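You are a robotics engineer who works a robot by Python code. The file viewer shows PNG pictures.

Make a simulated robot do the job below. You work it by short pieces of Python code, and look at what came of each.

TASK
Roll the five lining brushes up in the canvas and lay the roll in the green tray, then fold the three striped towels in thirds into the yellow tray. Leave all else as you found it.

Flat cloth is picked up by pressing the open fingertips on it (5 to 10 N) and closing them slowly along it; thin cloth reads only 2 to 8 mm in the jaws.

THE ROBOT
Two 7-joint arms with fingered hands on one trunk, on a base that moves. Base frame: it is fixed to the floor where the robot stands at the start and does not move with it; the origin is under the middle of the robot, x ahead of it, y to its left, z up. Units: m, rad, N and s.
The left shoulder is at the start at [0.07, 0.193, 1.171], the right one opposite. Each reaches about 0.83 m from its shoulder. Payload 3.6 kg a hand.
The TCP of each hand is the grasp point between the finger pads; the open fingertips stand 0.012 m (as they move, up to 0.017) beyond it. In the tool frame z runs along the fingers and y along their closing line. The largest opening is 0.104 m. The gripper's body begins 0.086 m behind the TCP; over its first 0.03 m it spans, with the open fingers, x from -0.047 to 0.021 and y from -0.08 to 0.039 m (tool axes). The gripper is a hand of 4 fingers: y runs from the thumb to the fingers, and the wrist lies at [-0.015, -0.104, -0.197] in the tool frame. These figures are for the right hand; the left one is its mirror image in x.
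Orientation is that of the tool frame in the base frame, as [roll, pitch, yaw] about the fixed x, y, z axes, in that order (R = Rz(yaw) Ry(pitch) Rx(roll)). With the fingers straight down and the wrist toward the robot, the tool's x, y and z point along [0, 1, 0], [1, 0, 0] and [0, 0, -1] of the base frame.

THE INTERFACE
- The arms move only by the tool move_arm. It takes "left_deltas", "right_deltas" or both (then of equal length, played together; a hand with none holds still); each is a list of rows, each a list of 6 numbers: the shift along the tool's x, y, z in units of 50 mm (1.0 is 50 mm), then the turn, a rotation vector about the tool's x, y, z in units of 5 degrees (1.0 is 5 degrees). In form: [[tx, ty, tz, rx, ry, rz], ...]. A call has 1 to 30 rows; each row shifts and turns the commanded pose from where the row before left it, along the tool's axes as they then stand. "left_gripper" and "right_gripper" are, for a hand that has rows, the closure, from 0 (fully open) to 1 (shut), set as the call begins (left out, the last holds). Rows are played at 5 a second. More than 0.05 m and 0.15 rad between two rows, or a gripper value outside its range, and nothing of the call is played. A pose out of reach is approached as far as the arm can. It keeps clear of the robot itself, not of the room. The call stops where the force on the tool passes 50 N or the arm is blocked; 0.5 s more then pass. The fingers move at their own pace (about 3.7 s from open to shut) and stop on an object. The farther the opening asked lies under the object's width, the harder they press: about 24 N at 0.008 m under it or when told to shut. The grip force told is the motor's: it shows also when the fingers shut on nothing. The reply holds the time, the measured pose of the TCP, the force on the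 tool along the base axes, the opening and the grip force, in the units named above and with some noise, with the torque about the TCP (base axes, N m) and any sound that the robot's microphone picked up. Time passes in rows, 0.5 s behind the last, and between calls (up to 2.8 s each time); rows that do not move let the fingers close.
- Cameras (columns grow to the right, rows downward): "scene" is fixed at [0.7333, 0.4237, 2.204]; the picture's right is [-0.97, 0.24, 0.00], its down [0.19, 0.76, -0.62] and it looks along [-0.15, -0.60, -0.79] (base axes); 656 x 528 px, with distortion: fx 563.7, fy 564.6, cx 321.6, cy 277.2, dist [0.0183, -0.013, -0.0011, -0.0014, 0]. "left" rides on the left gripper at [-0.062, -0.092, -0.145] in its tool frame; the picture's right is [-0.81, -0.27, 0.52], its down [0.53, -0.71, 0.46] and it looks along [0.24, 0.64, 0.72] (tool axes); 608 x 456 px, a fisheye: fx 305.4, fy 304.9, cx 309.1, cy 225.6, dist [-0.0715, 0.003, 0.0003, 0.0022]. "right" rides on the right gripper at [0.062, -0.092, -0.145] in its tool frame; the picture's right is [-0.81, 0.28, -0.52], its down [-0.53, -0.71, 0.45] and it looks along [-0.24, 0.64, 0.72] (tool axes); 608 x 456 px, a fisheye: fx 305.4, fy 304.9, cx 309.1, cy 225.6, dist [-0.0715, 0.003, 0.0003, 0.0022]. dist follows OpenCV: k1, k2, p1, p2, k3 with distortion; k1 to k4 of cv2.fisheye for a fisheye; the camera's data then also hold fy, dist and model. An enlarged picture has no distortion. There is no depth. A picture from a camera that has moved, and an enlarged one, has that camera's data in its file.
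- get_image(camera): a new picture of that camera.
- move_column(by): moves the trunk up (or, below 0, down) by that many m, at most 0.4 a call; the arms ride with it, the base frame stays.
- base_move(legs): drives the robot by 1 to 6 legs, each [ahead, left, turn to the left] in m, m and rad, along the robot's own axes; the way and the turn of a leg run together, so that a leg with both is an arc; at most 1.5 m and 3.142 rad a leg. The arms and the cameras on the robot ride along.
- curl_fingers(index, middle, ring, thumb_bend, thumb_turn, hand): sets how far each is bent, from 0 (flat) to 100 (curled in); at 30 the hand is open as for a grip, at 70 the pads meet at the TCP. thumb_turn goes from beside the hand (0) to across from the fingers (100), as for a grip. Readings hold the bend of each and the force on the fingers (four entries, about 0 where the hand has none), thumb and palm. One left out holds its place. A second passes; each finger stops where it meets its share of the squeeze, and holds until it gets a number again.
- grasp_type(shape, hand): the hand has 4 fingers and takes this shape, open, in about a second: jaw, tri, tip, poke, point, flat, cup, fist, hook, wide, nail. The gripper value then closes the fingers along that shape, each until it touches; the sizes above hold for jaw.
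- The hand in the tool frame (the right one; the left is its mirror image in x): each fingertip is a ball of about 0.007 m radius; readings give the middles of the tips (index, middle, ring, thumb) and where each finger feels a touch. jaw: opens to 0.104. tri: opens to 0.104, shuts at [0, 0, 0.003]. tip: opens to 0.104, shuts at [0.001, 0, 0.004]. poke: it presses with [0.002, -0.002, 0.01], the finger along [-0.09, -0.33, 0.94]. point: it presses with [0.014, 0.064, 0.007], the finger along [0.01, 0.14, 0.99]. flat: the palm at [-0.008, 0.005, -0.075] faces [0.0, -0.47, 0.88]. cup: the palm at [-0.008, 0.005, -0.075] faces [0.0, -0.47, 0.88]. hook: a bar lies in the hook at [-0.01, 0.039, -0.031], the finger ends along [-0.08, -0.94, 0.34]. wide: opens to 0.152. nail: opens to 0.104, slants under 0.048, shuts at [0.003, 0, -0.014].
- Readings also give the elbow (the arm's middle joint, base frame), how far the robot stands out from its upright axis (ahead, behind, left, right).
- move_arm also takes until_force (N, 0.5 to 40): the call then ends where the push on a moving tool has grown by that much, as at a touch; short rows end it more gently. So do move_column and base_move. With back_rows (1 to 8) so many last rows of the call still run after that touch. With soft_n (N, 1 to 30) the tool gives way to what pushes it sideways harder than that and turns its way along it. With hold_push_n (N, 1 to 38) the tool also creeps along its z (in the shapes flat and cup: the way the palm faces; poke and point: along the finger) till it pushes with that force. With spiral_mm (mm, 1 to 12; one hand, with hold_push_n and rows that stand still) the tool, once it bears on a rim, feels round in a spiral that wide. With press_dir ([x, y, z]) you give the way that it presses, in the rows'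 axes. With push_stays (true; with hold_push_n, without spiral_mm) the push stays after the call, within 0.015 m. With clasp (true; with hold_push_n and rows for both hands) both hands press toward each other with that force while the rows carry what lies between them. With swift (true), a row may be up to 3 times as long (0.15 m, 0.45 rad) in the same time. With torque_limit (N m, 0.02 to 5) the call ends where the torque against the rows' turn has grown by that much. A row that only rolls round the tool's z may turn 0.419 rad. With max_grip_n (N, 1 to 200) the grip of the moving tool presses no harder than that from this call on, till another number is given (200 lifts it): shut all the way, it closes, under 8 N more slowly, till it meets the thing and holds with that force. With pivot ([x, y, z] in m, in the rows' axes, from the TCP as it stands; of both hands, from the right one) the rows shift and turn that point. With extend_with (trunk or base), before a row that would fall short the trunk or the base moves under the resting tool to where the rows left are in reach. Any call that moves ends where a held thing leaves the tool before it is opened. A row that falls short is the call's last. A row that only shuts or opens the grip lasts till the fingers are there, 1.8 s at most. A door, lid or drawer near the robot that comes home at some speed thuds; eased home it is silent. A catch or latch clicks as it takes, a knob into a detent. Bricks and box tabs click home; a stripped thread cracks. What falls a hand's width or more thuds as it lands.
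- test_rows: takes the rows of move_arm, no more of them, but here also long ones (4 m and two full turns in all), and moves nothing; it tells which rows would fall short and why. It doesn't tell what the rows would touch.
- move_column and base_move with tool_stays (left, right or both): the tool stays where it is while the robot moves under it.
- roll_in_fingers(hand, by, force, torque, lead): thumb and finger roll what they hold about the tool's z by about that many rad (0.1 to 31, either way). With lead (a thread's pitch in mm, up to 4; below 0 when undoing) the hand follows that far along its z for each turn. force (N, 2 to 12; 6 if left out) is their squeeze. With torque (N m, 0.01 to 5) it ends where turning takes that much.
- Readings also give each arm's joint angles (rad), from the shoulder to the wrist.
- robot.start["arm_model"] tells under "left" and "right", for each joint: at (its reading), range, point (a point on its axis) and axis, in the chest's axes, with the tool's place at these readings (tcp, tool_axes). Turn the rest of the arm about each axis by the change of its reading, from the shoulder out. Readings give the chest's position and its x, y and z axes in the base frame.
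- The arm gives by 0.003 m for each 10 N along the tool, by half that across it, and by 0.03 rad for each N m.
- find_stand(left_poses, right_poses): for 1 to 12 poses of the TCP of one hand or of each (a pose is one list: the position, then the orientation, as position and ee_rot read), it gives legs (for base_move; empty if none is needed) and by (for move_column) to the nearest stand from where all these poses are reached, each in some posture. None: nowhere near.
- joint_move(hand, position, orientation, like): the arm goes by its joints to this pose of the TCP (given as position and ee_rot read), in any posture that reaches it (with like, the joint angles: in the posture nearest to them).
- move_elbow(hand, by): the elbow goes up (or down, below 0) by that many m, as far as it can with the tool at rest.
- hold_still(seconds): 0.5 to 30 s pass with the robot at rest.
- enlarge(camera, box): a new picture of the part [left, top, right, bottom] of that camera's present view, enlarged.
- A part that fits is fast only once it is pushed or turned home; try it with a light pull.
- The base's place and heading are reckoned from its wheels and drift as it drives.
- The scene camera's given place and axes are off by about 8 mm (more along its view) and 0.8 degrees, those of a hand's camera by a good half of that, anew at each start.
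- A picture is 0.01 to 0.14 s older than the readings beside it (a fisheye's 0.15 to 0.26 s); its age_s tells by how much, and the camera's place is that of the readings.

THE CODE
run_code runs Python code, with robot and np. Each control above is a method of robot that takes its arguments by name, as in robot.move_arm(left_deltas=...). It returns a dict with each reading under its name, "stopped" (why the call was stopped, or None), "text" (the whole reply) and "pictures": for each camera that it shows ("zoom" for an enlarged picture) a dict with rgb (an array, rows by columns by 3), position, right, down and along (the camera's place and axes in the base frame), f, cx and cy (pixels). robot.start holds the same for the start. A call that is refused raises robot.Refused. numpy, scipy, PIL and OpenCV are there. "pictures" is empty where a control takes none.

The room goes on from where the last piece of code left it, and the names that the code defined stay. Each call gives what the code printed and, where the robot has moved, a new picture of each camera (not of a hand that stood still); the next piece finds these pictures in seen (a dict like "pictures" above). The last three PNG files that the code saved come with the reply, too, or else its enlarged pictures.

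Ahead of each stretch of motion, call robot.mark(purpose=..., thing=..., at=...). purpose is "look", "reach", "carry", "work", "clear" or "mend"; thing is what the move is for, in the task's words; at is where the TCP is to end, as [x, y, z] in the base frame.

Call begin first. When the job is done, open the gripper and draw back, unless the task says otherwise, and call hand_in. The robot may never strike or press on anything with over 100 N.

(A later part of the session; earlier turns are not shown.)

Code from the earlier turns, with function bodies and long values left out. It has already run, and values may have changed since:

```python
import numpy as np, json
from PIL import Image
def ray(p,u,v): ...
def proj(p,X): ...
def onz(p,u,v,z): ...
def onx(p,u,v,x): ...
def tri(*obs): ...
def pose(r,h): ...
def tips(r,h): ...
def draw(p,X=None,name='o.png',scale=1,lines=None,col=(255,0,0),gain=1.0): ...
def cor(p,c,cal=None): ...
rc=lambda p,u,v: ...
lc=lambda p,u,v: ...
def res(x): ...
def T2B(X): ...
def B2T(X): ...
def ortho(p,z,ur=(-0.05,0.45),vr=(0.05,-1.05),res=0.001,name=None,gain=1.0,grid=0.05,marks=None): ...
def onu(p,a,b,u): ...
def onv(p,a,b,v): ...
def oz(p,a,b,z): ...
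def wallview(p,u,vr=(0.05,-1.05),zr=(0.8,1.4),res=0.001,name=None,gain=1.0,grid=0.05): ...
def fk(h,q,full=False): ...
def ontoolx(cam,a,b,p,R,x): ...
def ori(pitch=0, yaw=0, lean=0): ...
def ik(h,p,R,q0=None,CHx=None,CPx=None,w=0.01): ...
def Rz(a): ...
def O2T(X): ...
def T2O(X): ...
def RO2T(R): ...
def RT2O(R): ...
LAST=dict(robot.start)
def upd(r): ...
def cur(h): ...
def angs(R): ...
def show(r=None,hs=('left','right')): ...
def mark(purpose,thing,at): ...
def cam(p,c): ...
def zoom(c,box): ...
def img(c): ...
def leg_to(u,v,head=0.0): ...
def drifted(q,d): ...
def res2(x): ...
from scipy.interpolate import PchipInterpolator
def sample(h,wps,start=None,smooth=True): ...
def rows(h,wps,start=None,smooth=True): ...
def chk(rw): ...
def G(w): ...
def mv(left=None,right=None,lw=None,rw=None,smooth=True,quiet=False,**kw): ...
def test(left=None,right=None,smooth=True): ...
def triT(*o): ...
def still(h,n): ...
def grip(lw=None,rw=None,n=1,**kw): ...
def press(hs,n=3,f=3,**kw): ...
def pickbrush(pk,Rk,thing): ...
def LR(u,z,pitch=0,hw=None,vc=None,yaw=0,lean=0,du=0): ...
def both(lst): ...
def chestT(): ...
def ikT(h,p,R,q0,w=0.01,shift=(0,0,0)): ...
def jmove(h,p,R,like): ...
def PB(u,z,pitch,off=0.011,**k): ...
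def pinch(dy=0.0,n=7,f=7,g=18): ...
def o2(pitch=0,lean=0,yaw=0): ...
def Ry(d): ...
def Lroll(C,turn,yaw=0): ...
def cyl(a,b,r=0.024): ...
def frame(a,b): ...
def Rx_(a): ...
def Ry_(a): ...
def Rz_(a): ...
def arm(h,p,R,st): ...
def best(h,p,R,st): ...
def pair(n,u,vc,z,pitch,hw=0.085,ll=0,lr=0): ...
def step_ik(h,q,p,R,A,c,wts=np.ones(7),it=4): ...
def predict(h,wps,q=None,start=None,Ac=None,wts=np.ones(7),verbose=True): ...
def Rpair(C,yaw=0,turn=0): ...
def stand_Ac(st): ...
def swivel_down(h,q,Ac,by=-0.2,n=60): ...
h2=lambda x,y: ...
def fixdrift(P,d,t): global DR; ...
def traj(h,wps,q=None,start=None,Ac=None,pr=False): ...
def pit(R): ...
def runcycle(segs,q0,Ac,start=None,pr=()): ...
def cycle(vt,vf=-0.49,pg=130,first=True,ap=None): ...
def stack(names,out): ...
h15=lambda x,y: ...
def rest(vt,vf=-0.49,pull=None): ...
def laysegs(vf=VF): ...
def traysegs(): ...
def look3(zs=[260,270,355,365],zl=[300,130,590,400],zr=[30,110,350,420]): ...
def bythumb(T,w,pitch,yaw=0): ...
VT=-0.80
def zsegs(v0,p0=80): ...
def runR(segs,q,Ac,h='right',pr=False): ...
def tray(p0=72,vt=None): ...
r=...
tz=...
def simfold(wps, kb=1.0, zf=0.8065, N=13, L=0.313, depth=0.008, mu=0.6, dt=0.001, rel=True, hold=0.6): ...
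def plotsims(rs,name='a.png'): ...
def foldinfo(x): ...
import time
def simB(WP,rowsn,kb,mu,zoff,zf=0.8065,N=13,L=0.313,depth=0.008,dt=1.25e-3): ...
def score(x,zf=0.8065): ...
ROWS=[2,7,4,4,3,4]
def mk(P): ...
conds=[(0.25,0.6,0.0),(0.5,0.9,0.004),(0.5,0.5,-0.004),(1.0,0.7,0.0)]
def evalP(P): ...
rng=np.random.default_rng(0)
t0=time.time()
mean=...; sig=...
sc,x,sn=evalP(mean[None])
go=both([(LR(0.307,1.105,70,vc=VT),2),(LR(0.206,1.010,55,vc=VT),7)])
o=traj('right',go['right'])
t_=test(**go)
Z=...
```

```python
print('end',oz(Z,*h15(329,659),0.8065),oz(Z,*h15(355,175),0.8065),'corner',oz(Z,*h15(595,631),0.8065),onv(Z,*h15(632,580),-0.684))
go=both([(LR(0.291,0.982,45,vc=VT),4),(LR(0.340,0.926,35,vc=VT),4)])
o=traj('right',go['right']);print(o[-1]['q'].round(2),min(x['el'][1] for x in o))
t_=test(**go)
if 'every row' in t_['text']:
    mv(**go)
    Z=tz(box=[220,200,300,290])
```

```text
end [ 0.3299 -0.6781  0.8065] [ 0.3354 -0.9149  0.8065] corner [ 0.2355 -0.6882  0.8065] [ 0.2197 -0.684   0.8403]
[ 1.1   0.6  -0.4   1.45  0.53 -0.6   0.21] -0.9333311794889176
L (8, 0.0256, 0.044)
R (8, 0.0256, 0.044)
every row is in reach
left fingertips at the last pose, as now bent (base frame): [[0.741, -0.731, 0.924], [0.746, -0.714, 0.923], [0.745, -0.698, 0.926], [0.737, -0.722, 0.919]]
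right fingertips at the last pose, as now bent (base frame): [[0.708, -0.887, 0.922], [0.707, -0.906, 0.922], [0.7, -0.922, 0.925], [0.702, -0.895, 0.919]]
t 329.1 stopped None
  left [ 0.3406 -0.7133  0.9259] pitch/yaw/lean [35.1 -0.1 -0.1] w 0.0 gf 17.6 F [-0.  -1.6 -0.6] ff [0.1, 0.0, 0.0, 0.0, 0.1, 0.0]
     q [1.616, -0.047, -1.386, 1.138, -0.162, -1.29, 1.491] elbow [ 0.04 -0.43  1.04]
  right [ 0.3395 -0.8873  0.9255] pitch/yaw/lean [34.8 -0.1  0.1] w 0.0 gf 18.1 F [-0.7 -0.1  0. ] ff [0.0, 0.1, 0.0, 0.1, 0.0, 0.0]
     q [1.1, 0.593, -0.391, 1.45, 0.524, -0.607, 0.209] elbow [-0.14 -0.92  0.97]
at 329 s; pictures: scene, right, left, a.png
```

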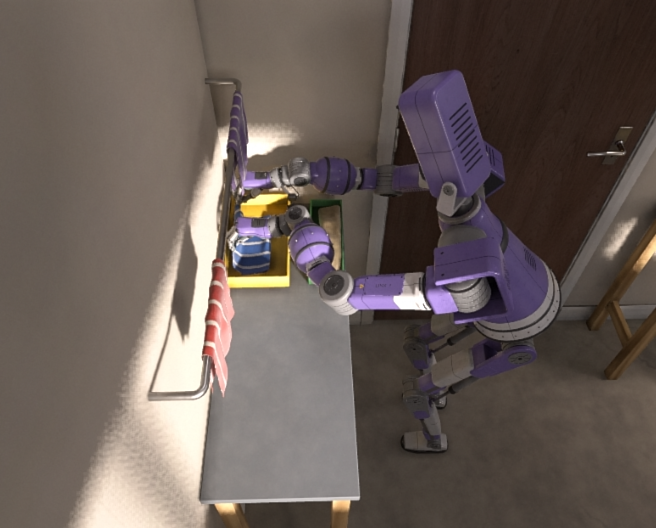

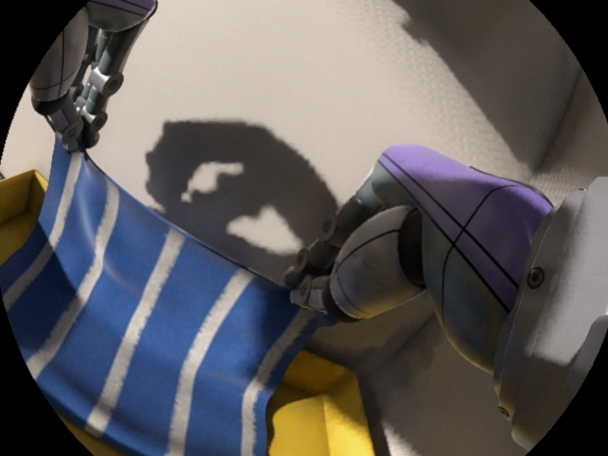

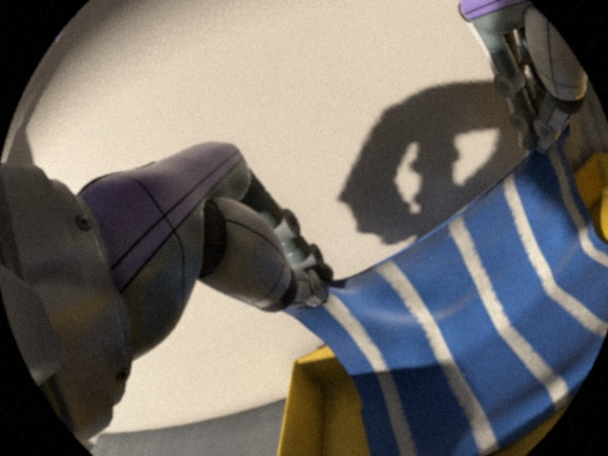

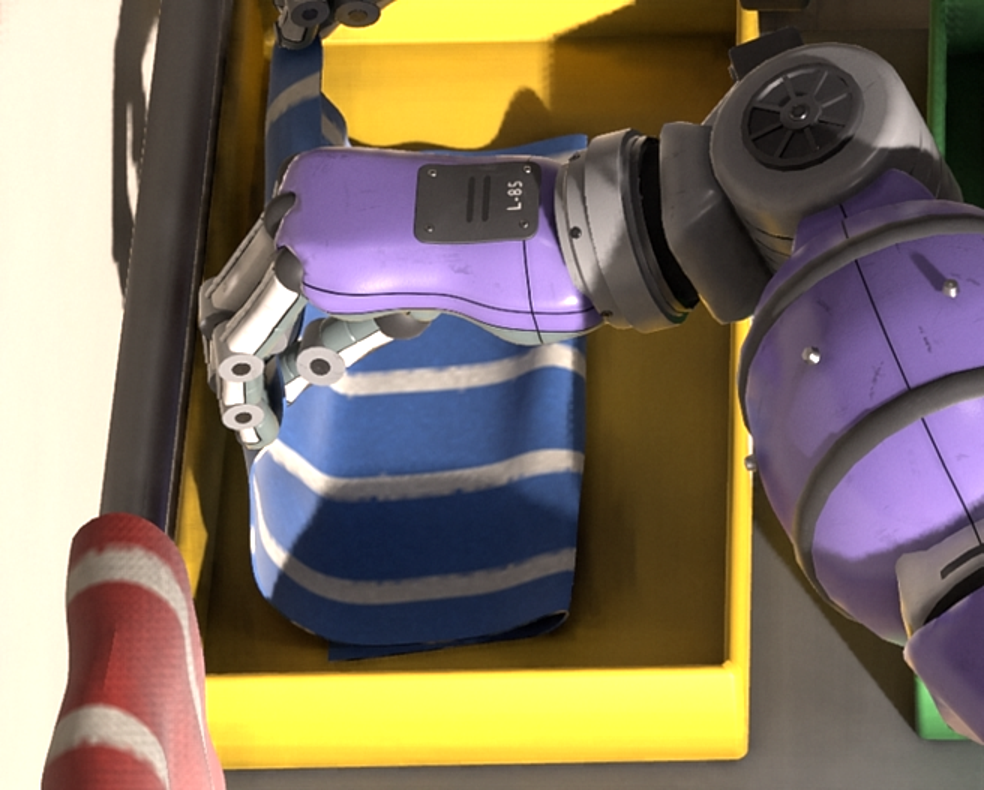

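```python
print('near fold',onv(Z,*h15(570,615),-0.684),oz(Z,*h15(585,140),0.82))
go=both([(LR(0.298,0.893,27,vc=VT),3),(LR(0.246,0.836,20,vc=VT),4)])
o=traj('right',go['right']);print(o[-1]['q'].round(2),min(x['el'][1] for x in o))
t_=test(**go)
if 'every row' in t_['text']:
    mv(**go)
    Z=tz(box=[220,200,300,290])
```

```text
near fold [ 0.2431 -0.684   0.8213] [ 0.2458 -0.918   0.82  ]
[ 0.87  0.71 -0.38  1.65  0.55 -0.77  0.29] -0.9393622565392248
L (7, 0.02, 0.047)
R (7, 0.0202, 0.045)
every row is in reach
left fingertips at the last pose, as now bent (base frame): [[0.648, -0.713, 0.833], [0.652, -0.695, 0.832], [0.653, -0.679, 0.836], [0.642, -0.703, 0.83]]
right fingertips at the last pose, as now bent (base frame): [[0.617, -0.868, 0.833], [0.615, -0.887, 0.831], [0.609, -0.904, 0.836], [0.609, -0.876, 0.831]]
t 331.1 stopped None
  left [ 0.2456 -0.7135  0.8368] pitch/yaw/lean [20.1 -0.3  0.2] w 0.0 gf 17.9 F [-0.3 -1.2 -0.6] ff [0.0, 0.0, 0.1, 0.1, 0.0, 0.0]
     q [1.499, -0.01, -1.452, 1.326, 0.005, -1.452, 1.52] elbow [ 0.02 -0.42  1.01]
  right [ 0.246  -0.8876  0.8359] pitch/yaw/lean [20.1 -0.   0.2] w 0.0 gf 18.2 F [-0.6  0.2  0.1] ff [0.0, 0.0, 0.0, 0.0, 0.0, 0.1]
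     q [0.864, 0.714, -0.374, 1.646, 0.553, -0.771, 0.284] elbow [-0.21 -0.94  0.96]
at 331 s; pictures: scene, right, left, a.png
```

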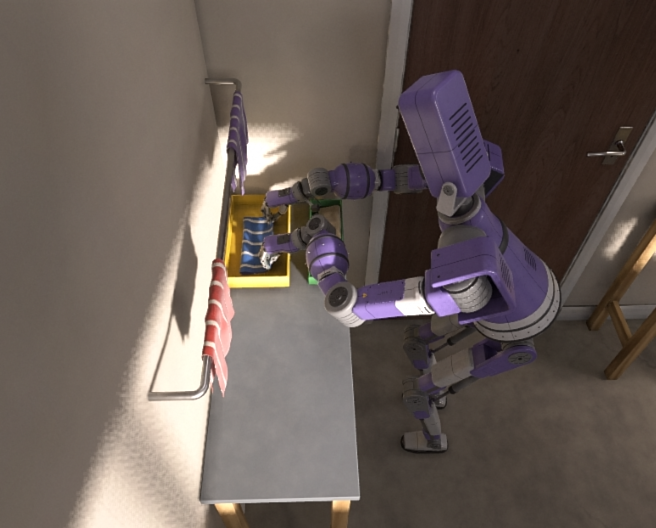

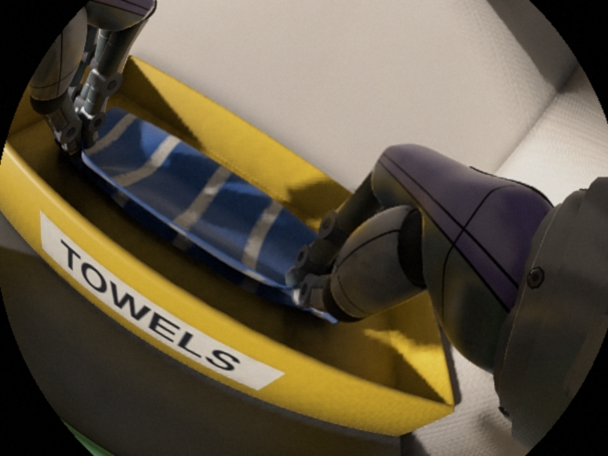

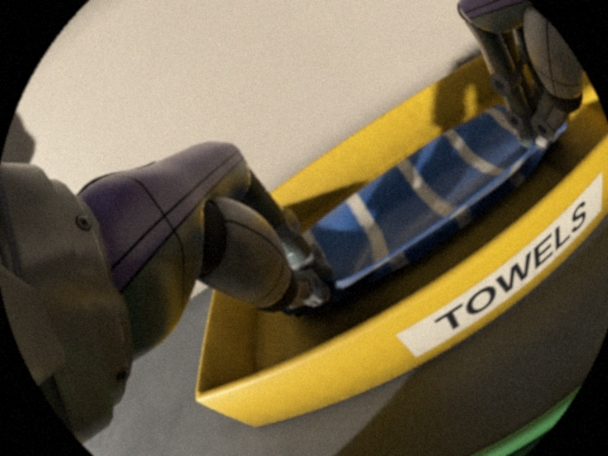

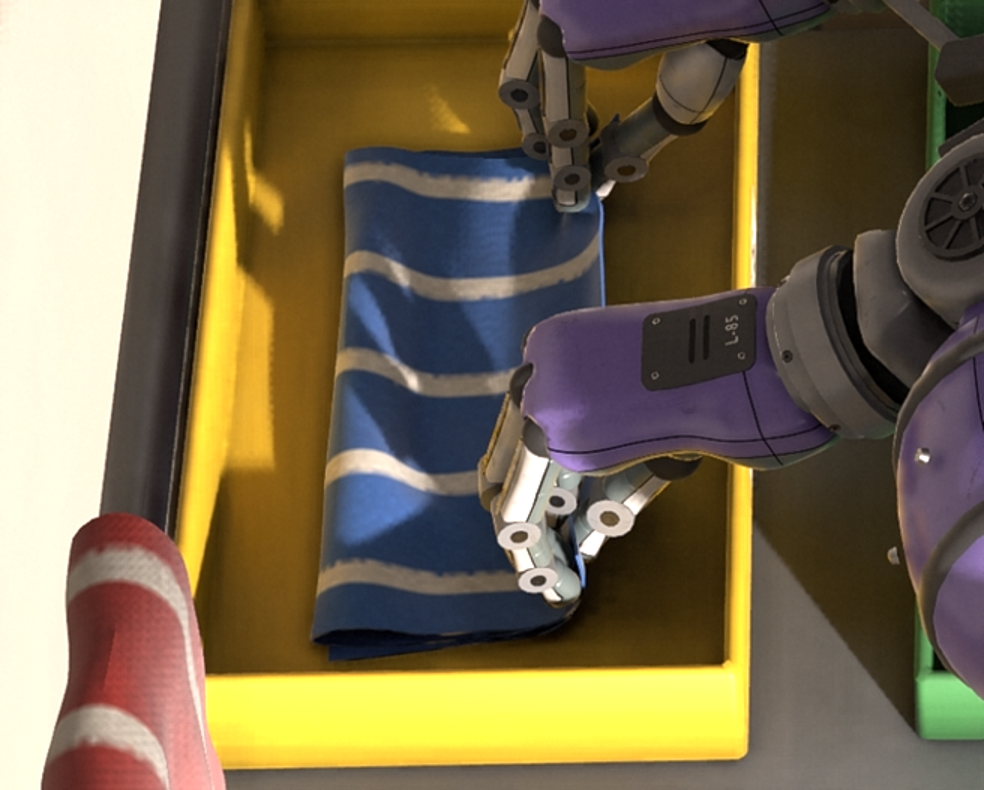

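```python
go=both([(LR(0.244,0.838,17,vc=VT),2),(LR(0.239,0.843,12,vc=VT),4),(LR(0.229,0.865,14,vc=VT),2),(LR(0.235,0.92,24,vc=VT+0.005),3)])
for h in('left','right'):
    o=traj(h,go[h]);print(o[-1]['q'].round(2),min(x['el'][1] for x in o),max(x['e'] for x in o))
t_=test(**go)
if 'every row' in t_['text']:
    mark('clear','blue striped towel',LR(0.235,0.92,24,vc=VT)[1][0])
    mv(**go,lw=0.038,rw=0.038)
    Z=tz(box=[220,200,300,290])
    Lp=img('left');Rp=img('right')
    kw=dict(ur=(0.16,0.40),vr=(-0.62,-1.0),res=0.0004,grid=0.02)
    ortho(Z,0.818,name='b.png',gain=1.5,**kw);ortho(Rp,0.818,name='c.png',gain=1.6,**kw)
```

```text
[ 1.6   0.03 -1.41  1.55  0.03 -1.64  1.47] -0.41746622069743555 1.4719352731955102e-13
[ 0.88  0.79 -0.3   1.86  0.57 -0.91  0.37] -0.9588314304082329 7.797446589483501e-14
L (11, 0.0219, 0.058)
R (11, 0.0219, 0.058)
every row is in reach
left fingertips at the last pose, as now bent (base frame): [[0.639, -0.705, 0.916], [0.643, -0.687, 0.915], [0.643, -0.671, 0.919], [0.635, -0.696, 0.913]]
right fingertips at the last pose, as now bent (base frame): [[0.608, -0.862, 0.916], [0.606, -0.88, 0.916], [0.599, -0.896, 0.92], [0.601, -0.869, 0.915]]
t 334.0 stopped None
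  left [ 0.2351 -0.7075  0.9197] pitch/yaw/lean [23.7  0.1 -0.3] w 0.0356 gf 0.1 F [-0.1 -1.3 -0.7] ff [0.0, 0.0, 0.1, 0.1, 0.0, 0.0]
     q [1.585, 0.031, -1.395, 1.545, 0.028, -1.641, 1.464] elbow [ 0.04 -0.4   1.03]
  right [ 0.2351 -0.8812  0.9203] pitch/yaw/lean [24.   0.2 -0.3] w 0.0376 gf 0.0 F [-0.5  0.4  0.3] ff [0.0, 0.0, 0.0, 0.1, 0.1, 0.0]
     q [0.88, 0.789, -0.302, 1.862, 0.567, -0.915, 0.361] elbow [-0.21 -0.96  0.97]
at 334 s; pictures: scene, right, left, a.png, b.png, c.png
```

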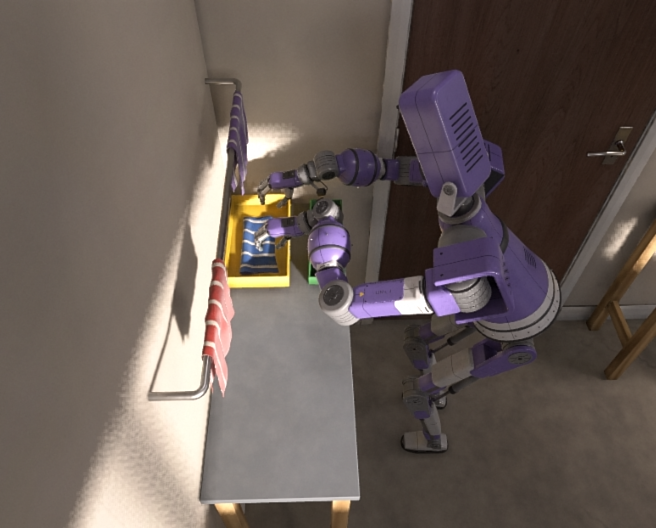

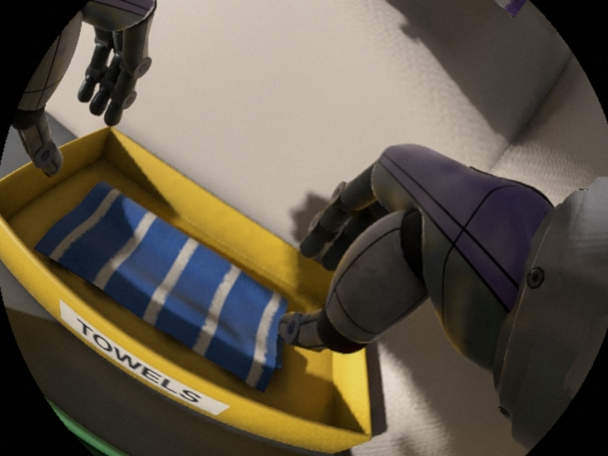

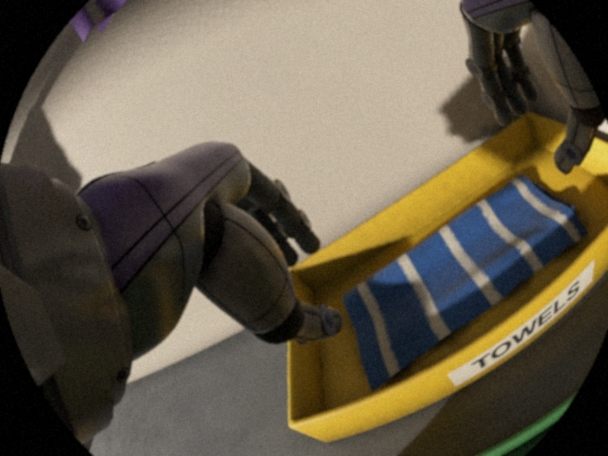

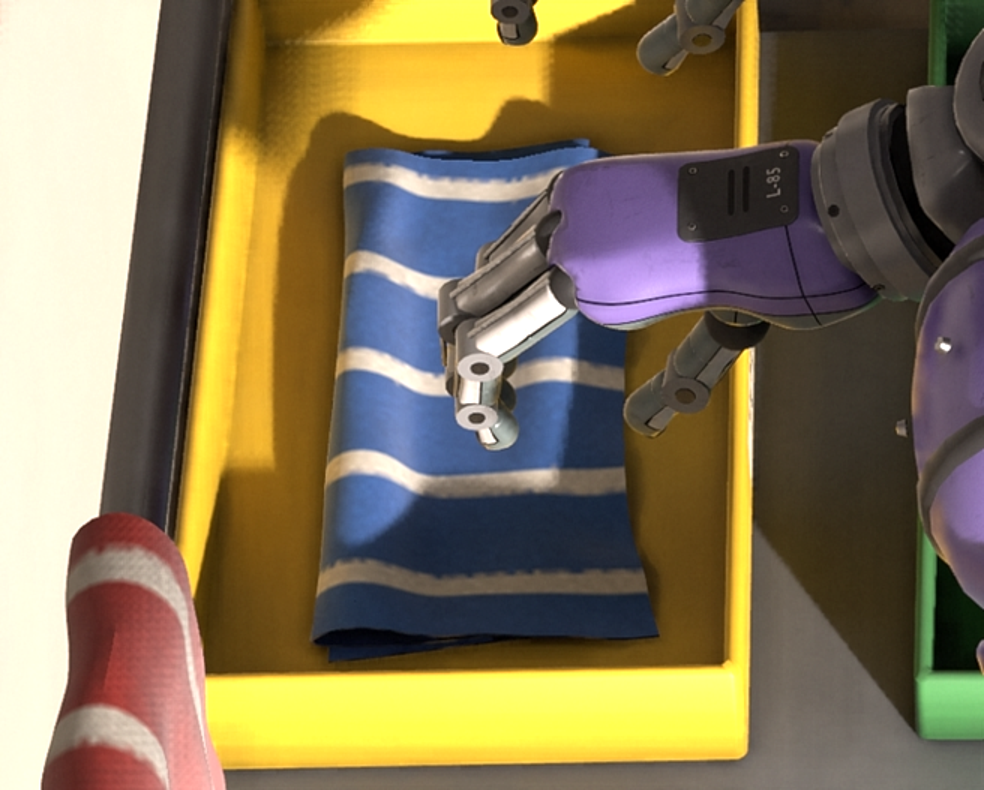

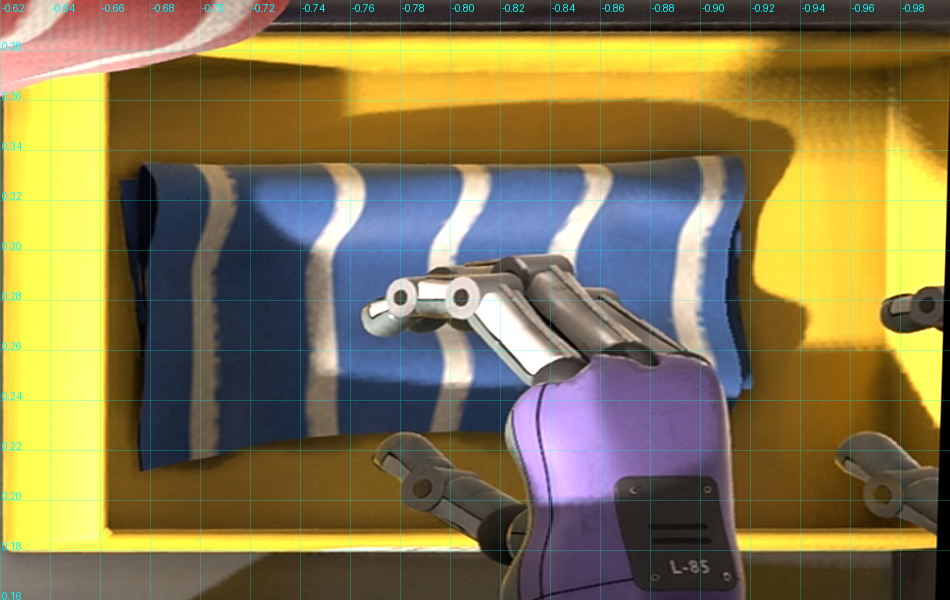

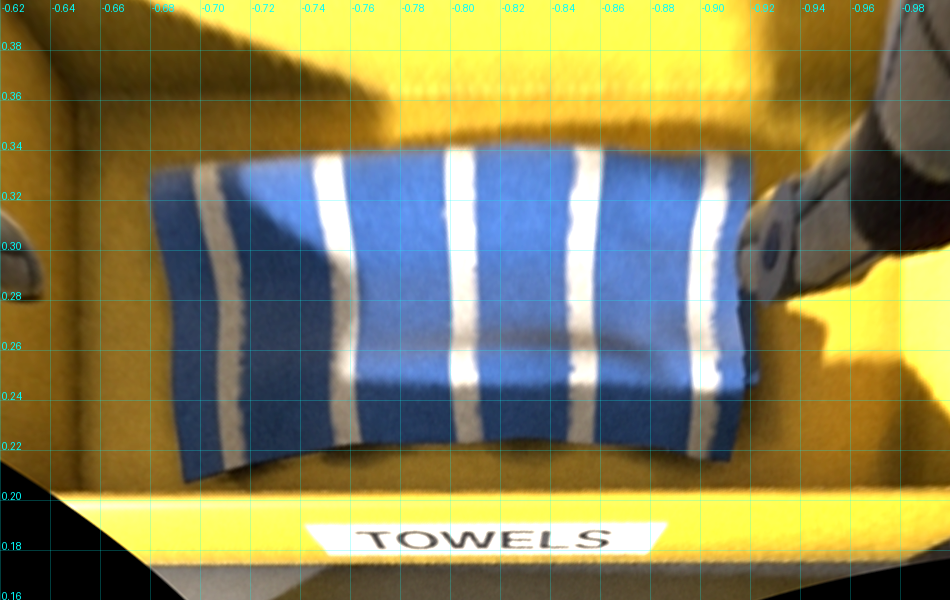

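```python
VP=-0.785;HW=0.085
def pcycle(pg=130,ptop=100,utop=0.15,vtop=None,pmid=108,dz=0.012):
    vtop=VP if vtop is None else vtop
    return {'appr':[(LR(0.225,1.02,62,vc=VP),6),(LR(0.24,1.145,pg,vc=VP),10)],
     'grip':[(LR(0.285,1.151,pg,vc=VP),3),(LR(0.285,1.172,pg,vc=VP),2),(LR(0.272,1.175,pg,vc=VP),2)],
     'pull':[(LR(0.205,1.26,pmid,vc=(VP*2+vtop)/3),5),(LR(utop,1.52,ptop,vc=vtop),10)],
     'down':[(LR(0.22,1.32,72,vc=(vtop+VT)/2),8),(LR(0.322,1.125+dz,66,vc=VT),9)],
     'A':[(LR(0.206,1.01+dz,52,vc=VT),9)],'B':[(LR(0.291,0.982+dz,45,vc=VT),4),(LR(0.34,0.926+dz,35,vc=VT),4)],'C':[(LR(0.25,0.836+dz,22,vc=VT),7)],'out':[(LR(0.235,0.92,25,vc=VT+0.02),4)]}
q0={h:np.array(LAST[h+'_joint angles']) for h in('left','right')};Ac=chestT()
for by in(0,-0.03,-0.05,-0.08):
    q,el=swivel_down('left',q0['left'],Ac,by) if by else (q0['left'],np.zeros(3));print('L',by,el.round(2),end=' | ');runR(pcycle(),q,Ac,'left')
for by in(0,-0.03,-0.05,-0.06,-0.09):
    q,el=swivel_down('right',q0['right'],Ac,by) if by else (q0['right'],np.zeros(3));print('R',by,el.round(2),end=' | ');runR(pcycle(),q,Ac)
q,el=swivel_down('right',q0['right'],Ac,-0.09)
O=runR(pcycle(),q,Ac,pr=True)
```

```text
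m 0.55 dq 0.23
r [ 0.197 -0.87   1.281]  107 [ 0.89  0.51  0.01  2.02  1.18  0.19 -0.61] el [-0.18 -0.9   0.93] wr [ 0.04 -0.88  1.12] e 0.000 m 0.50 dq 0.15
r [ 0.189 -0.87   1.303]  106 [ 0.95  0.35  0.15  2.07  1.22 -0.05 -0.73] el [-0.15 -0.86  0.92] wr [ 0.03 -0.88  1.15] e 0.000 m 0.45 dq 0.24
r [ 0.181 -0.87   1.326]  106 [ 1.05  0.15  0.29  2.11  1.13 -0.33 -0.75] el [-0.11 -0.81  0.93] wr [ 0.02 -0.88  1.17] e 0.000 m 0.41 dq 0.28
r [ 0.174 -0.87   1.35 ]  105 [ 1.14  0.09  0.34  2.14  0.99 -0.48 -0.64] el [-0.09 -0.79  0.94] wr [ 0.01 -0.88  1.2 ] e 0.000 m 0.38 dq 0.15
r [ 0.168 -0.87   1.375]  104 [ 1.23  0.06  0.37  2.15  0.88 -0.6  -0.56] el [-0.07 -0.79  0.96] wr [ 0.   -0.88  1.23] e 0.000 m 0.36 dq 0.12
r [ 0.162 -0.87   1.402]  103 [ 1.33  0.04  0.39  2.16  0.78 -0.7  -0.48] el [-0.05 -0.79  0.99] wr [-0.01 -0.88  1.25] e 0.000 m 0.36 dq 0.10
r [ 0.157 -0.87   1.429]  102 [ 1.43  0.05  0.39  2.14  0.7  -0.79 -0.42] el [-0.03 -0.79  1.01] wr [-0.01 -0.88  1.29] e 0.000 m 0.37 dq 0.10
r [ 0.153 -0.87   1.458]  102 [ 1.54  0.05  0.38  2.11  0.64 -0.87 -0.37] el [-0.02 -0.8   1.04] wr [-0.02 -0.88  1.32] e 0.000 m 0.40 dq 0.11
r [ 0.151 -0.87   1.489]  101 [ 1.65  0.07  0.36  2.07  0.58 -0.93 -0.33] el [-0.   -0.8   1.07] wr [-0.02 -0.88  1.35] e 0.000 m 0.45 dq 0.11
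r [ 0.15 -0.87  1.52]  100 [ 1.76  0.08  0.34  2.    0.53 -0.98 -0.3 ] el [ 0.   -0.81  1.11] wr [-0.03 -0.88  1.38] e 0.000 m 0.48 dq 0.11
r [ 0.158 -0.871  1.493]   96 [ 1.7   0.08  0.35  2.04  0.53 -1.02 -0.29] el [ 0.   -0.81  1.09] wr [-0.03 -0.89  1.37] e 0.000 m 0.48 dq 0.05
r [ 0.166 -0.872  1.467]   93 [ 1.65  0.09  0.36  2.07  0.53 -1.06 -0.28] el [-0.   -0.81  1.07] wr [-0.03 -0.89  1.35] e 0.000 m 0.45 dq 0.05
r [ 0.174 -0.873  1.441]   90 [ 1.6   0.09  0.36  2.09  0.53 -1.1  -0.28] el [-0.01 -0.81  1.06] wr [-0.02 -0.89  1.34] e 0.000 m 0.43 dq 0.05
r [ 0.183 -0.874  1.415]   86 [ 1.56  0.09  0.36  2.1   0.53 -1.13 -0.28] el [-0.02 -0.81  1.05] wr [-0.02 -0.89  1.32] e 0.000 m 0.41 dq 0.05
r [ 0.192 -0.875  1.39 ]   83 [ 1.51  0.09  0.37  2.11  0.53 -1.16 -0.28] el [-0.02 -0.81  1.04] wr [-0.02 -0.89  1.31] e 0.000 m 0.41 dq 0.04
r [ 0.201 -0.876  1.366]   79 [ 1.48  0.09  0.37  2.11  0.53 -1.18 -0.28] el [-0.03 -0.81  1.03] wr [-0.01 -0.89  1.3 ] e 0.000 m 0.41 dq 0.04
r [ 0.21  -0.877  1.343]   76 [ 1.44  0.09  0.37  2.1   0.52 -1.2  -0.28] el [-0.03 -0.81  1.02] wr [-0.01 -0.89  1.29] e 0.000 m 0.41 dq 0.03
r [ 0.22  -0.878  1.32 ]   72 [ 1.41  0.1   0.36  2.09  0.51 -1.22 -0.29] el [-0.04 -0.8   1.01] wr [ 0.   -0.89  1.28] e 0.000 m 0.42 dq 0.03
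r [ 0.23  -0.878  1.298]   71 [ 1.36  0.08  0.37  2.08  0.53 -1.17 -0.32] el [-0.04 -0.8   0.99] wr [ 0.01 -0.89  1.26] e 0.000 m 0.44 dq 0.05
r [ 0.24  -0.879  1.276]   71 [ 1.31  0.07  0.37  2.06  0.54 -1.12 -0.35] el [-0.05 -0.79  0.98] wr [ 0.02 -0.89  1.24] e 0.000 m 0.46 dq 0.05
r [ 0.251 -0.88   1.255]   70 [ 1.26  0.06  0.37  2.03  0.56 -1.07 -0.39] el [-0.06 -0.79  0.97] wr [ 0.03 -0.9   1.22] e 0.000 m 0.46 dq 0.05
r [ 0.262 -0.881  1.234]   69 [ 1.23  0.05  0.37  2.    0.58 -1.01 -0.42] el [-0.07 -0.79  0.96] wr [ 0.04 -0.9   1.21] e 0.000 m 0.45 dq 0.05
r [ 0.274 -0.882  1.213]   69 [ 1.19  0.04  0.36  1.96  0.6  -0.96 -0.46] el [-0.07 -0.78  0.95] wr [ 0.05 -0.9   1.19] e 0.000 m 0.44 dq 0.05
r [ 0.285 -0.883  1.193]   68 [ 1.17  0.04  0.36  1.92  0.62 -0.91 -0.5 ] el [-0.08 -0.78  0.95] wr [ 0.06 -0.9   1.17] e 0.000 m 0.44 dq 0.05
r [ 0.297 -0.883  1.174]   67 [ 1.15  0.04  0.35  1.87  0.64 -0.86 -0.54] el [-0.08 -0.78  0.94] wr [ 0.07 -0.9   1.15] e 0.000 m 0.44 dq 0.05
r [ 0.309 -0.884  1.155]   67 [ 1.13  0.04  0.34  1.81  0.67 -0.8  -0.58] el [-0.09 -0.78  0.94] wr [ 0.09 -0.9   1.14] e 0.000 m 0.44 dq 0.06
r [ 0.322 -0.885  1.137]   66 [ 1.12  0.04  0.33  1.75  0.7  -0.75 -0.62] el [-0.09 -0.78  0.94] wr [ 0.1  -0.9   1.12] e 0.000 m 0.44 dq 0.06
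r [ 0.309 -0.885  1.124]   64 [ 1.08  0.04  0.34  1.8   0.69 -0.79 -0.6 ] el [-0.1  -0.78  0.93] wr [ 0.09 -0.9   1.12] e 0.000 m 0.44 dq 0.05
r [ 0.296 -0.885  1.111]   63 [ 1.04  0.04  0.36  1.85  0.68 -0.82 -0.59] el [-0.11 -0.78  0.92] wr [ 0.07 -0.9   1.11] e 0.000 m 0.44 dq 0.05
r [ 0.283 -0.885  1.099]   61 [ 1.    0.04  0.37  1.9   0.68 -0.85 -0.57] el [-0.12 -0.78  0.91] wr [ 0.06 -0.9   1.1 ] e 0.000 m 0.44 dq 0.05
r [ 0.27  -0.885  1.086]   60 [ 0.95  0.04  0.38  1.94  0.68 -0.88 -0.56] el [-0.13 -0.77  0.91] wr [ 0.05 -0.9   1.09] e 0.000 m 0.44 dq 0.04
r [ 0.258 -0.885  1.073]   58 [ 0.91  0.04  0.39  1.98  0.68 -0.91 -0.55] el [-0.14 -0.77  0.9 ] wr [ 0.03 -0.9   1.09] e 0.000 m 0.44 dq 0.04
r [ 0.245 -0.885  1.06 ]   57 [ 0.87  0.04  0.4   2.02  0.68 -0.93 -0.54] el [-0.16 -0.77  0.89] wr [ 0.02 -0.9   1.08] e 0.000 m 0.44 dq 0.04
r [ 0.232 -0.885  1.048]   55 [ 0.82  0.04  0.41  2.05  0.69 -0.95 -0.54] el [-0.17 -0.77  0.89] wr [ 0.01 -0.9   1.07] e 0.000 m 0.44 dq 0.04
r [ 0.219 -0.885  1.035]   54 [ 0.78  0.04  0.43  2.09  0.69 -0.97 -0.53] el [-0.18 -0.77  0.88] wr [-0.   -0.9   1.07] e 0.000 m 0.43 dq 0.04
r [ 0.206 -0.885  1.022]   52 [ 0.74  0.04  0.44  2.12  0.7  -0.99 -0.53] el [-0.19 -0.77  0.88] wr [-0.01 -0.9   1.06] e 0.000 m 0.39 dq 0.04
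r [ 0.231 -0.885  1.017]   50 [ 0.8   0.04  0.41  2.03  0.65 -0.99 -0.53] el [-0.17 -0.77  0.88] wr [ 0.01 -0.9   1.06] e 0.000 m 0.44 dq 0.09
r [ 0.254 -0.885  1.011]   49 [ 0.86  0.04  0.38  1.95  0.61 -0.98 -0.53] el [-0.16 -0.77  0.89] wr [ 0.04 -0.9   1.06] e 0.000 m 0.44 dq 0.09
r [ 0.274 -0.885  1.003]   47 [ 0.91  0.04  0.36  1.86  0.58 -0.96 -0.53] el [-0.14 -0.77  0.9 ] wr [ 0.06 -0.9   1.06] e 0.000 m 0.44 dq 0.08
r [ 0.291 -0.885  0.994]   45 [ 0.95  0.04  0.34  1.78  0.55 -0.95 -0.54] el [-0.13 -0.77  0.91] wr [ 0.08 -0.9   1.06] e 0.000 m 0.44 dq 0.08
r [ 0.306 -0.885  0.983]   42 [ 0.99  0.04  0.33  1.71  0.51 -0.95 -0.53] el [-0.12 -0.78  0.91] wr [ 0.1  -0.9   1.06] e 0.000 m 0.45 dq 0.08
r [ 0.319 -0.885  0.97 ]   40 [ 1.03  0.05  0.32  1.63  0.48 -0.95 -0.53] el [-0.11 -0.78  0.92] wr [ 0.11 -0.9   1.05] e 0.000 m 0.45 dq 0.08
r [ 0.331 -0.885  0.955]   38 [ 1.06  0.05  0.31  1.55  0.46 -0.94 -0.53] el [-0.1  -0.78  0.93] wr [ 0.13 -0.9   1.05] e 0.000 m 0.45 dq 0.08
r [ 0.34  -0.885  0.938]   35 [ 1.09  0.05  0.3   1.47  0.44 -0.92 -0.54] el [-0.1  -0.78  0.93] wr [ 0.14 -0.9   1.04] e 0.000 m 0.45 dq 0.08
r [ 0.327 -0.885  0.925]   33 [ 1.05  0.05  0.3   1.51  0.43 -0.96 -0.53] el [-0.11 -0.78  0.92] wr [ 0.13 -0.9   1.03] e 0.000 m 0.45 dq 0.04
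r [ 0.314 -0.885  0.912]   31 [ 1.01  0.05  0.3   1.54  0.42 -0.98 -0.52] el [-0.12 -0.78  0.92] wr [ 0.12 -0.9   1.03] e 0.000 m 0.45 dq 0.04
r [ 0.301 -0.885  0.899]   29 [ 0.98  0.05  0.31  1.57  0.42 -1.01 -0.51] el [-0.13 -0.78  0.91] wr [ 0.11 -0.9   1.02] e 0.000 m 0.45 dq 0.03
r [ 0.289 -0.885  0.887]   28 [ 0.95  0.05  0.31  1.6   0.41 -1.04 -0.51] el [-0.13 -0.78  0.91] wr [ 0.1  -0.9   1.01] e 0.000 m 0.45 dq 0.03
r [ 0.276 -0.885  0.874]   26 [ 0.91  0.05  0.32  1.62  0.41 -1.06 -0.5 ] el [-0.14 -0.78  0.9 ] wr [ 0.1  -0.9   1.01] e 0.000 m 0.45 dq 0.03
r [ 0.263 -0.885  0.861]   24 [ 0.88  0.05  0.32  1.65  0.4  -1.08 -0.5 ] el [-0.15 -0.77  0.9 ] wr [ 0.09 -0.9   1.  ] e 0.000 m 0.45 dq 0.03
r [ 0.25  -0.885  0.848]   22 [ 0.85  0.05  0.32  1.67  0.4  -1.1  -0.5 ] el [-0.16 -0.77  0.89] wr [ 0.08 -0.9   0.99] e 0.000 m 0.46 dq 0.03
r [ 0.246 -0.88   0.866]   23 [ 0.85  0.05  0.32  1.73  0.39 -1.14 -0.47] el [-0.16 -0.77  0.89] wr [ 0.07 -0.89  1.01] e 0.000 m 0.45 dq 0.06
r [ 0.242 -0.875  0.884]   23 [ 0.85  0.04  0.32  1.79  0.37 -1.19 -0.45] el [-0.16 -0.77  0.89] wr [ 0.07 -0.89  1.02] e 0.000 m 0.44 dq 0.06
r [ 0.239 -0.87   0.902]   24 [ 0.86  0.03  0.31  1.84  0.36 -1.23 -0.42] el [-0.16 -0.77  0.89] wr [ 0.06 -0.88  1.04] e 0.000 m 0.44 dq 0.06
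r [ 0.235 -0.865  0.92 ]   25 [ 0.87  0.03  0.31  1.89  0.35 -1.27 -0.4 ] el [-0.15 -0.77  0.89] wr [ 0.06 -0.88  1.05] e 0.000 m 0.43 dq 0.05
[ 0.87  0.03  0.31  1.89  0.35 -1.27 -0.4 ] el [-0.15 -0.77  0.89] elv -0.926 elz 0.87 e 0.000 m 0.36 dq 0.38 min|q6| 0.05
at 334 s; pictures: none, as the robot has not moved
```

```python
for by in(0,-0.03,-0.05,-0.08):
    q,el=swivel_down('left',q0['left'],Ac,by) if by else (q0['left'],np.zeros(3));print('L',by,el.round(2),end=' | ');O=runR(pcycle(),q,Ac,'left');print('     grip q',O[20]['q'].round(2),O[20]['el'].round(2),'min q6 %.2f'%min(x['q'][5] for x in O))
for by in(0,-0.03,-0.05,-0.06,-0.09):
    q,el=swivel_down('right',q0['right'],Ac,by) if by else (q0['right'],np.zeros(3));print('R',by,el.round(2),end=' | ');O=runR(pcycle(),q,Ac)
for x in O[:31]: print(x['p'].round(3),'%4.0f'%pit(x['R']),x['q'].round(2),x['el'].round(2),x['wr'].round(2),'%.2f'%x['dq'])
```

```text
L 0 [0. 0. 0.] | [ 1.59  0.07 -1.43  1.6   0.02 -1.65  1.49] el [ 0.04 -0.39  1.04] elv -0.502 elz 1.02 e 0.000 m 0.02 dq 0.30 min|q6| 1.31
     grip q [ 1.78 -0.23 -2.01  0.57 -1.21 -1.86  2.24] [ 0.03 -0.48  1.08] min q6 -1.98
L -0.03 [ 0.02 -0.41  1.  ] | [ 1.44  0.04 -1.25  1.6  -0.14 -1.64  1.32] el [ 0.02 -0.4   1.  ] elv -0.500 elz 0.99 e 0.000 m 0.11 dq 0.30 min|q6| 1.29
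     grip q [ 1.73 -0.22 -1.82  0.57 -1.41 -1.8   2.23] [ 0.03 -0.48  1.07] min q6 -1.89
L -0.05 [-0.   -0.42  0.98] | [ 1.31 -0.01 -1.11  1.6  -0.28 -1.61  1.17] el [-0.01 -0.41  0.97] elv -0.499 elz 0.96 e 0.000 m 0.11 dq 0.30 min|q6| 1.26
     grip q [ 1.68 -0.21 -1.67  0.57 -1.58 -1.75  2.22] [ 0.02 -0.48  1.06] min q6 -1.82
L -0.08 [-0.04 -0.44  0.95] | [ 1.13 -0.13 -0.89  1.6  -0.49 -1.52  0.96] el [-0.05 -0.44  0.94] elv -0.498 elz 0.94 e 0.000 m 0.11 dq 0.30 min|q6| 1.19
     grip q [ 1.62 -0.21 -1.46  0.57 -1.79 -1.68  2.23] [ 0.02 -0.48  1.05] min q6 -1.73
R 0 [0. 0. 0.] | [ 0.89  0.81 -0.37  1.89  0.51 -0.89  0.47] el [-0.21 -0.96  0.98] elv -0.973 elz 0.88 e 0.000 m 0.36 dq 0.25 min|q6| 0.02
R -0.03 [-0.2  -0.92  0.94] | [ 0.81  0.55 -0.1   1.89  0.49 -1.04  0.15] el [-0.2  -0.9   0.93] elv -0.922 elz 0.89 e 0.000 m 0.36 dq 0.25 min|q6| 0.02
R -0.05 [-0.2  -0.89  0.92] | [ 0.81  0.33  0.07  1.89  0.45 -1.14 -0.07] el [-0.19 -0.85  0.9 ] elv -0.887 elz 0.89 e 0.000 m 0.36 dq 0.25 min|q6| 0.02
R -0.06 [-0.19 -0.87  0.91] | [ 0.82  0.23  0.15  1.89  0.42 -1.19 -0.19] el [-0.18 -0.82  0.9 ] elv -0.896 elz 0.88 e 0.000 m 0.36 dq 0.25 min|q6| 0.03
R -0.09 [-0.16 -0.81  0.9 ] | [ 0.87  0.03  0.31  1.89  0.35 -1.27 -0.4 ] el [-0.15 -0.77  0.89] elv -0.926 elz 0.87 e 0.000 m 0.36 dq 0.38 min|q6| 0.05
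[ 0.232 -0.879  0.939]   30 [ 0.81  0.16  0.26  1.93  0.47 -1.16 -0.32] [-0.18 -0.8   0.89] [ 0.04 -0.89  1.06] 0.08
[ 0.23  -0.876  0.956]   37 [ 0.77  0.14  0.29  1.98  0.51 -1.07 -0.35] [-0.19 -0.8   0.88] [ 0.03 -0.89  1.05] 0.09
[ 0.228 -0.874  0.973]   43 [ 0.73  0.12  0.3   2.02  0.57 -0.97 -0.39] [-0.2  -0.79  0.88] [ 0.02 -0.89  1.05] 0.10
[ 0.226 -0.872  0.99 ]   49 [ 0.7   0.11  0.31  2.04  0.64 -0.86 -0.44] [-0.21 -0.78  0.88] [ 0.01 -0.89  1.04] 0.11
[ 0.225 -0.87   1.005]   56 [ 0.66  0.11  0.31  2.04  0.72 -0.74 -0.5 ] [-0.22 -0.78  0.87] [ 0.   -0.89  1.03] 0.12
[ 0.225 -0.87   1.02 ]   62 [ 0.64  0.12  0.3   2.03  0.83 -0.61 -0.58] [-0.23 -0.79  0.87] [ 0.   -0.88  1.02] 0.14
[ 0.225 -0.87   1.034]   69 [ 0.61  0.17  0.26  2.01  1.   -0.43 -0.69] [-0.24 -0.8   0.87] [ 0.   -0.88  1.01] 0.17
[ 0.225 -0.87   1.048]   76 [ 0.57  0.31  0.15  1.97  1.26 -0.18 -0.86] [-0.25 -0.83  0.88] [ 0.01 -0.88  1.  ] 0.26
[ 0.226 -0.87   1.062]   82 [ 0.57  0.56 -0.06  1.91  1.11  0.2  -0.55] [-0.26 -0.9   0.91] [ 0.02 -0.88  0.98] 0.38
[ 0.227 -0.87   1.075]   89 [ 0.62  0.65 -0.19  1.85  1.07  0.43 -0.46] [-0.26 -0.92  0.93] [ 0.03 -0.88  0.97] 0.23
[ 0.228 -0.87   1.088]   96 [ 0.68  0.67 -0.27  1.78  0.98  0.6  -0.37] [-0.24 -0.93  0.93] [ 0.04 -0.88  0.96] 0.17
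[ 0.23 -0.87  1.1 ]  103 [ 0.75  0.66 -0.33  1.69  0.9   0.75 -0.3 ] [-0.23 -0.92  0.94] [ 0.06 -0.88  0.95] 0.15
[ 0.232 -0.87   1.112]  110 [ 0.82  0.63 -0.38  1.59  0.83  0.89 -0.23] [-0.21 -0.92  0.94] [ 0.08 -0.88  0.95] 0.14
[ 0.234 -0.87   1.124]  116 [ 0.9   0.59 -0.42  1.48  0.76  1.03 -0.18] [-0.18 -0.91  0.94] [ 0.1  -0.88  0.94] 0.14
[ 0.237 -0.87   1.135]  123 [ 0.99  0.54 -0.45  1.35  0.71  1.17 -0.12] [-0.16 -0.9   0.94] [ 0.13 -0.88  0.94] 0.14
[ 0.24  -0.87   1.145]  130 [ 1.08  0.48 -0.47  1.19  0.66  1.31 -0.07] [-0.13 -0.89  0.95] [ 0.16 -0.88  0.94] 0.15
[ 0.262 -0.87   1.146]  130 [ 1.16  0.44 -0.49  1.06  0.64  1.35 -0.03] [-0.11 -0.88  0.96] [ 0.18 -0.88  0.94] 0.14
[ 0.279 -0.87   1.148]  130 [ 1.23  0.4  -0.51  0.94  0.62  1.38  0.  ] [-0.09 -0.87  0.97] [ 0.19 -0.88  0.94] 0.11
[ 0.285 -0.87   1.151]  130 [ 1.26  0.39 -0.52  0.9   0.62  1.38  0.01] [-0.09 -0.86  0.98] [ 0.2  -0.88  0.94] 0.04
[ 0.285 -0.87   1.162]  130 [ 1.26  0.4  -0.51  0.94  0.62  1.35  0.  ] [-0.09 -0.87  0.98] [ 0.2  -0.88  0.95] 0.04
[ 0.285 -0.87   1.172]  130 [ 1.26  0.41 -0.5   0.98  0.63  1.32 -0.01] [-0.09 -0.87  0.98] [ 0.2  -0.88  0.97] 0.03
[ 0.281 -0.87   1.174]  130 [ 1.24  0.42 -0.5   1.02  0.64  1.3  -0.02] [-0.09 -0.87  0.98] [ 0.2  -0.88  0.97] 0.04
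[ 0.272 -0.87   1.175]  130 [ 1.21  0.44 -0.49  1.08  0.65  1.28 -0.04] [-0.1  -0.88  0.97] [ 0.19 -0.88  0.97] 0.07
[ 0.256 -0.87   1.19 ]  126 [ 1.11  0.52 -0.44  1.33  0.71  1.09 -0.12] [-0.13 -0.9   0.96] [ 0.16 -0.88  0.99] 0.25
[ 0.241 -0.87   1.205]  121 [ 1.02  0.58 -0.38  1.53  0.79  0.92 -0.2 ] [-0.16 -0.91  0.96] [ 0.13 -0.88  1.01] 0.20
[ 0.227 -0.87   1.222]  117 [ 0.95  0.62 -0.3   1.7   0.88  0.75 -0.28] [-0.18 -0.92  0.95] [ 0.1  -0.88  1.04] 0.17
[ 0.215 -0.87   1.241]  112 [ 0.9   0.63 -0.2   1.84  0.98  0.56 -0.38] [-0.19 -0.92  0.95] [ 0.07 -0.88  1.07] 0.19
[ 0.205 -0.87   1.26 ]  108 [ 0.88  0.59 -0.08  1.96  1.11  0.34 -0.52] [-0.19 -0.92  0.94] [ 0.05 -0.88  1.1 ] 0.23
[ 0.197 -0.87   1.281]  107 [ 0.89  0.51  0.01  2.02  1.18  0.19 -0.61] [-0.18 -0.9   0.93] [ 0.04 -0.88  1.12] 0.15
[ 0.189 -0.87   1.303]  106 [ 0.95  0.35  0.15  2.07  1.22 -0.05 -0.73] [-0.15 -0.86  0.92] [ 0.03 -0.88  1.15] 0.24
[ 0.181 -0.87   1.326]  106 [ 1.05  0.15  0.29  2.11  1.13 -0.33 -0.75] [-0.11 -0.81  0.93] [ 0.02 -0.88  1.17] 0.28
at 334 s; pictures: none, as the robot has not moved
```

```python
mark('reach','purple striped towel',[0.28,VP-HW,1.172])
r=upd(robot.move_elbow(hand='right',by=-0.045))
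r=upd(robot.move_elbow(hand='left',by=-0.045));show(r)
q0={h:np.array(LAST[h+'_joint angles']) for h in('left','right')};Ac=chestT()
O=runR(pcycle(),q0['right'],Ac);print(O[15]['q'].round(2));O=runR(pcycle(),q0['left'],Ac,'left');print(O[15]['q'].round(2))
go=both(pcycle()['appr'])
t_=test(**go)
if 'every row' in t_['text'] and min(x['el'][1] for x in traj('right',go['right']))>-0.93:
    mv(**go,lw=0.035,rw=0.035)
    ZL=zoom('left',[300,140,600,370]);ZR=zoom('right',[20,140,320,370])
    kw=dict(vr=(-0.645,-0.925),res=0.00025,gain=1.6,grid=0.02)
    ortho(ZL,1.150,ur=(0.24,0.34),name='o1.png',**kw);ortho(ZR,1.150,ur=(0.24,0.34),name='o2.png',**kw)
    ortho(ZL,1.168,ur=(0.26,0.36),name='o3.png',**kw);ortho(ZR,1.168,ur=(0.26,0.36),name='o4.png',**kw)
    stack(['o1.png','o2.png'],'b.png');stack(['o3.png','o4.png'],'c.png')
    Z=zoom('scene',[215,130,285,215]);Image.fromarray(np.clip(Z['rgb']*1.5,0,255).astype(np.uint8)).resize((984,790),Image.BICUBIC).save('a.png')
```

```text
Traceback (most recent call last):
  File "code149", line 1, in <module>
    mark('reach','purple striped towel',[0.28,VP-HW,1.172])
    ~~~~^^^^^^^^^^^^^^^^^^^^^^^^^^^^^^^^^^^^^^^^^^^^^^^^^^^
  File "code11", line 24, in mark
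    def mark(purpose,thing,at): robot.mark(purpose=purpose,thing=thing,at=[float(a) for a in T2O(at)])
                                                                                             ~~~^^^^
  File "code11", line 7, in T2O
    def T2O(X): return T2B((np.array(X,float)-PIV-DR[:3])@Rz(DR[3])+PIV)
                       ~~~^^^^^^^^^^^^^^^^^^^^^^^^^^^^^^^^^^^^^^^^^^^^^^
  File "code7", line 6, in T2B
    def T2B(X): return np.array(X,float)@RT.T+O
                       ~~~~~~~~~~~~~~~~~~~~~~^~
ValueError: operands could not be broadcast together with shapes (3,) (83,)
at 334 s; pictures: none, as the robot has not moved
```

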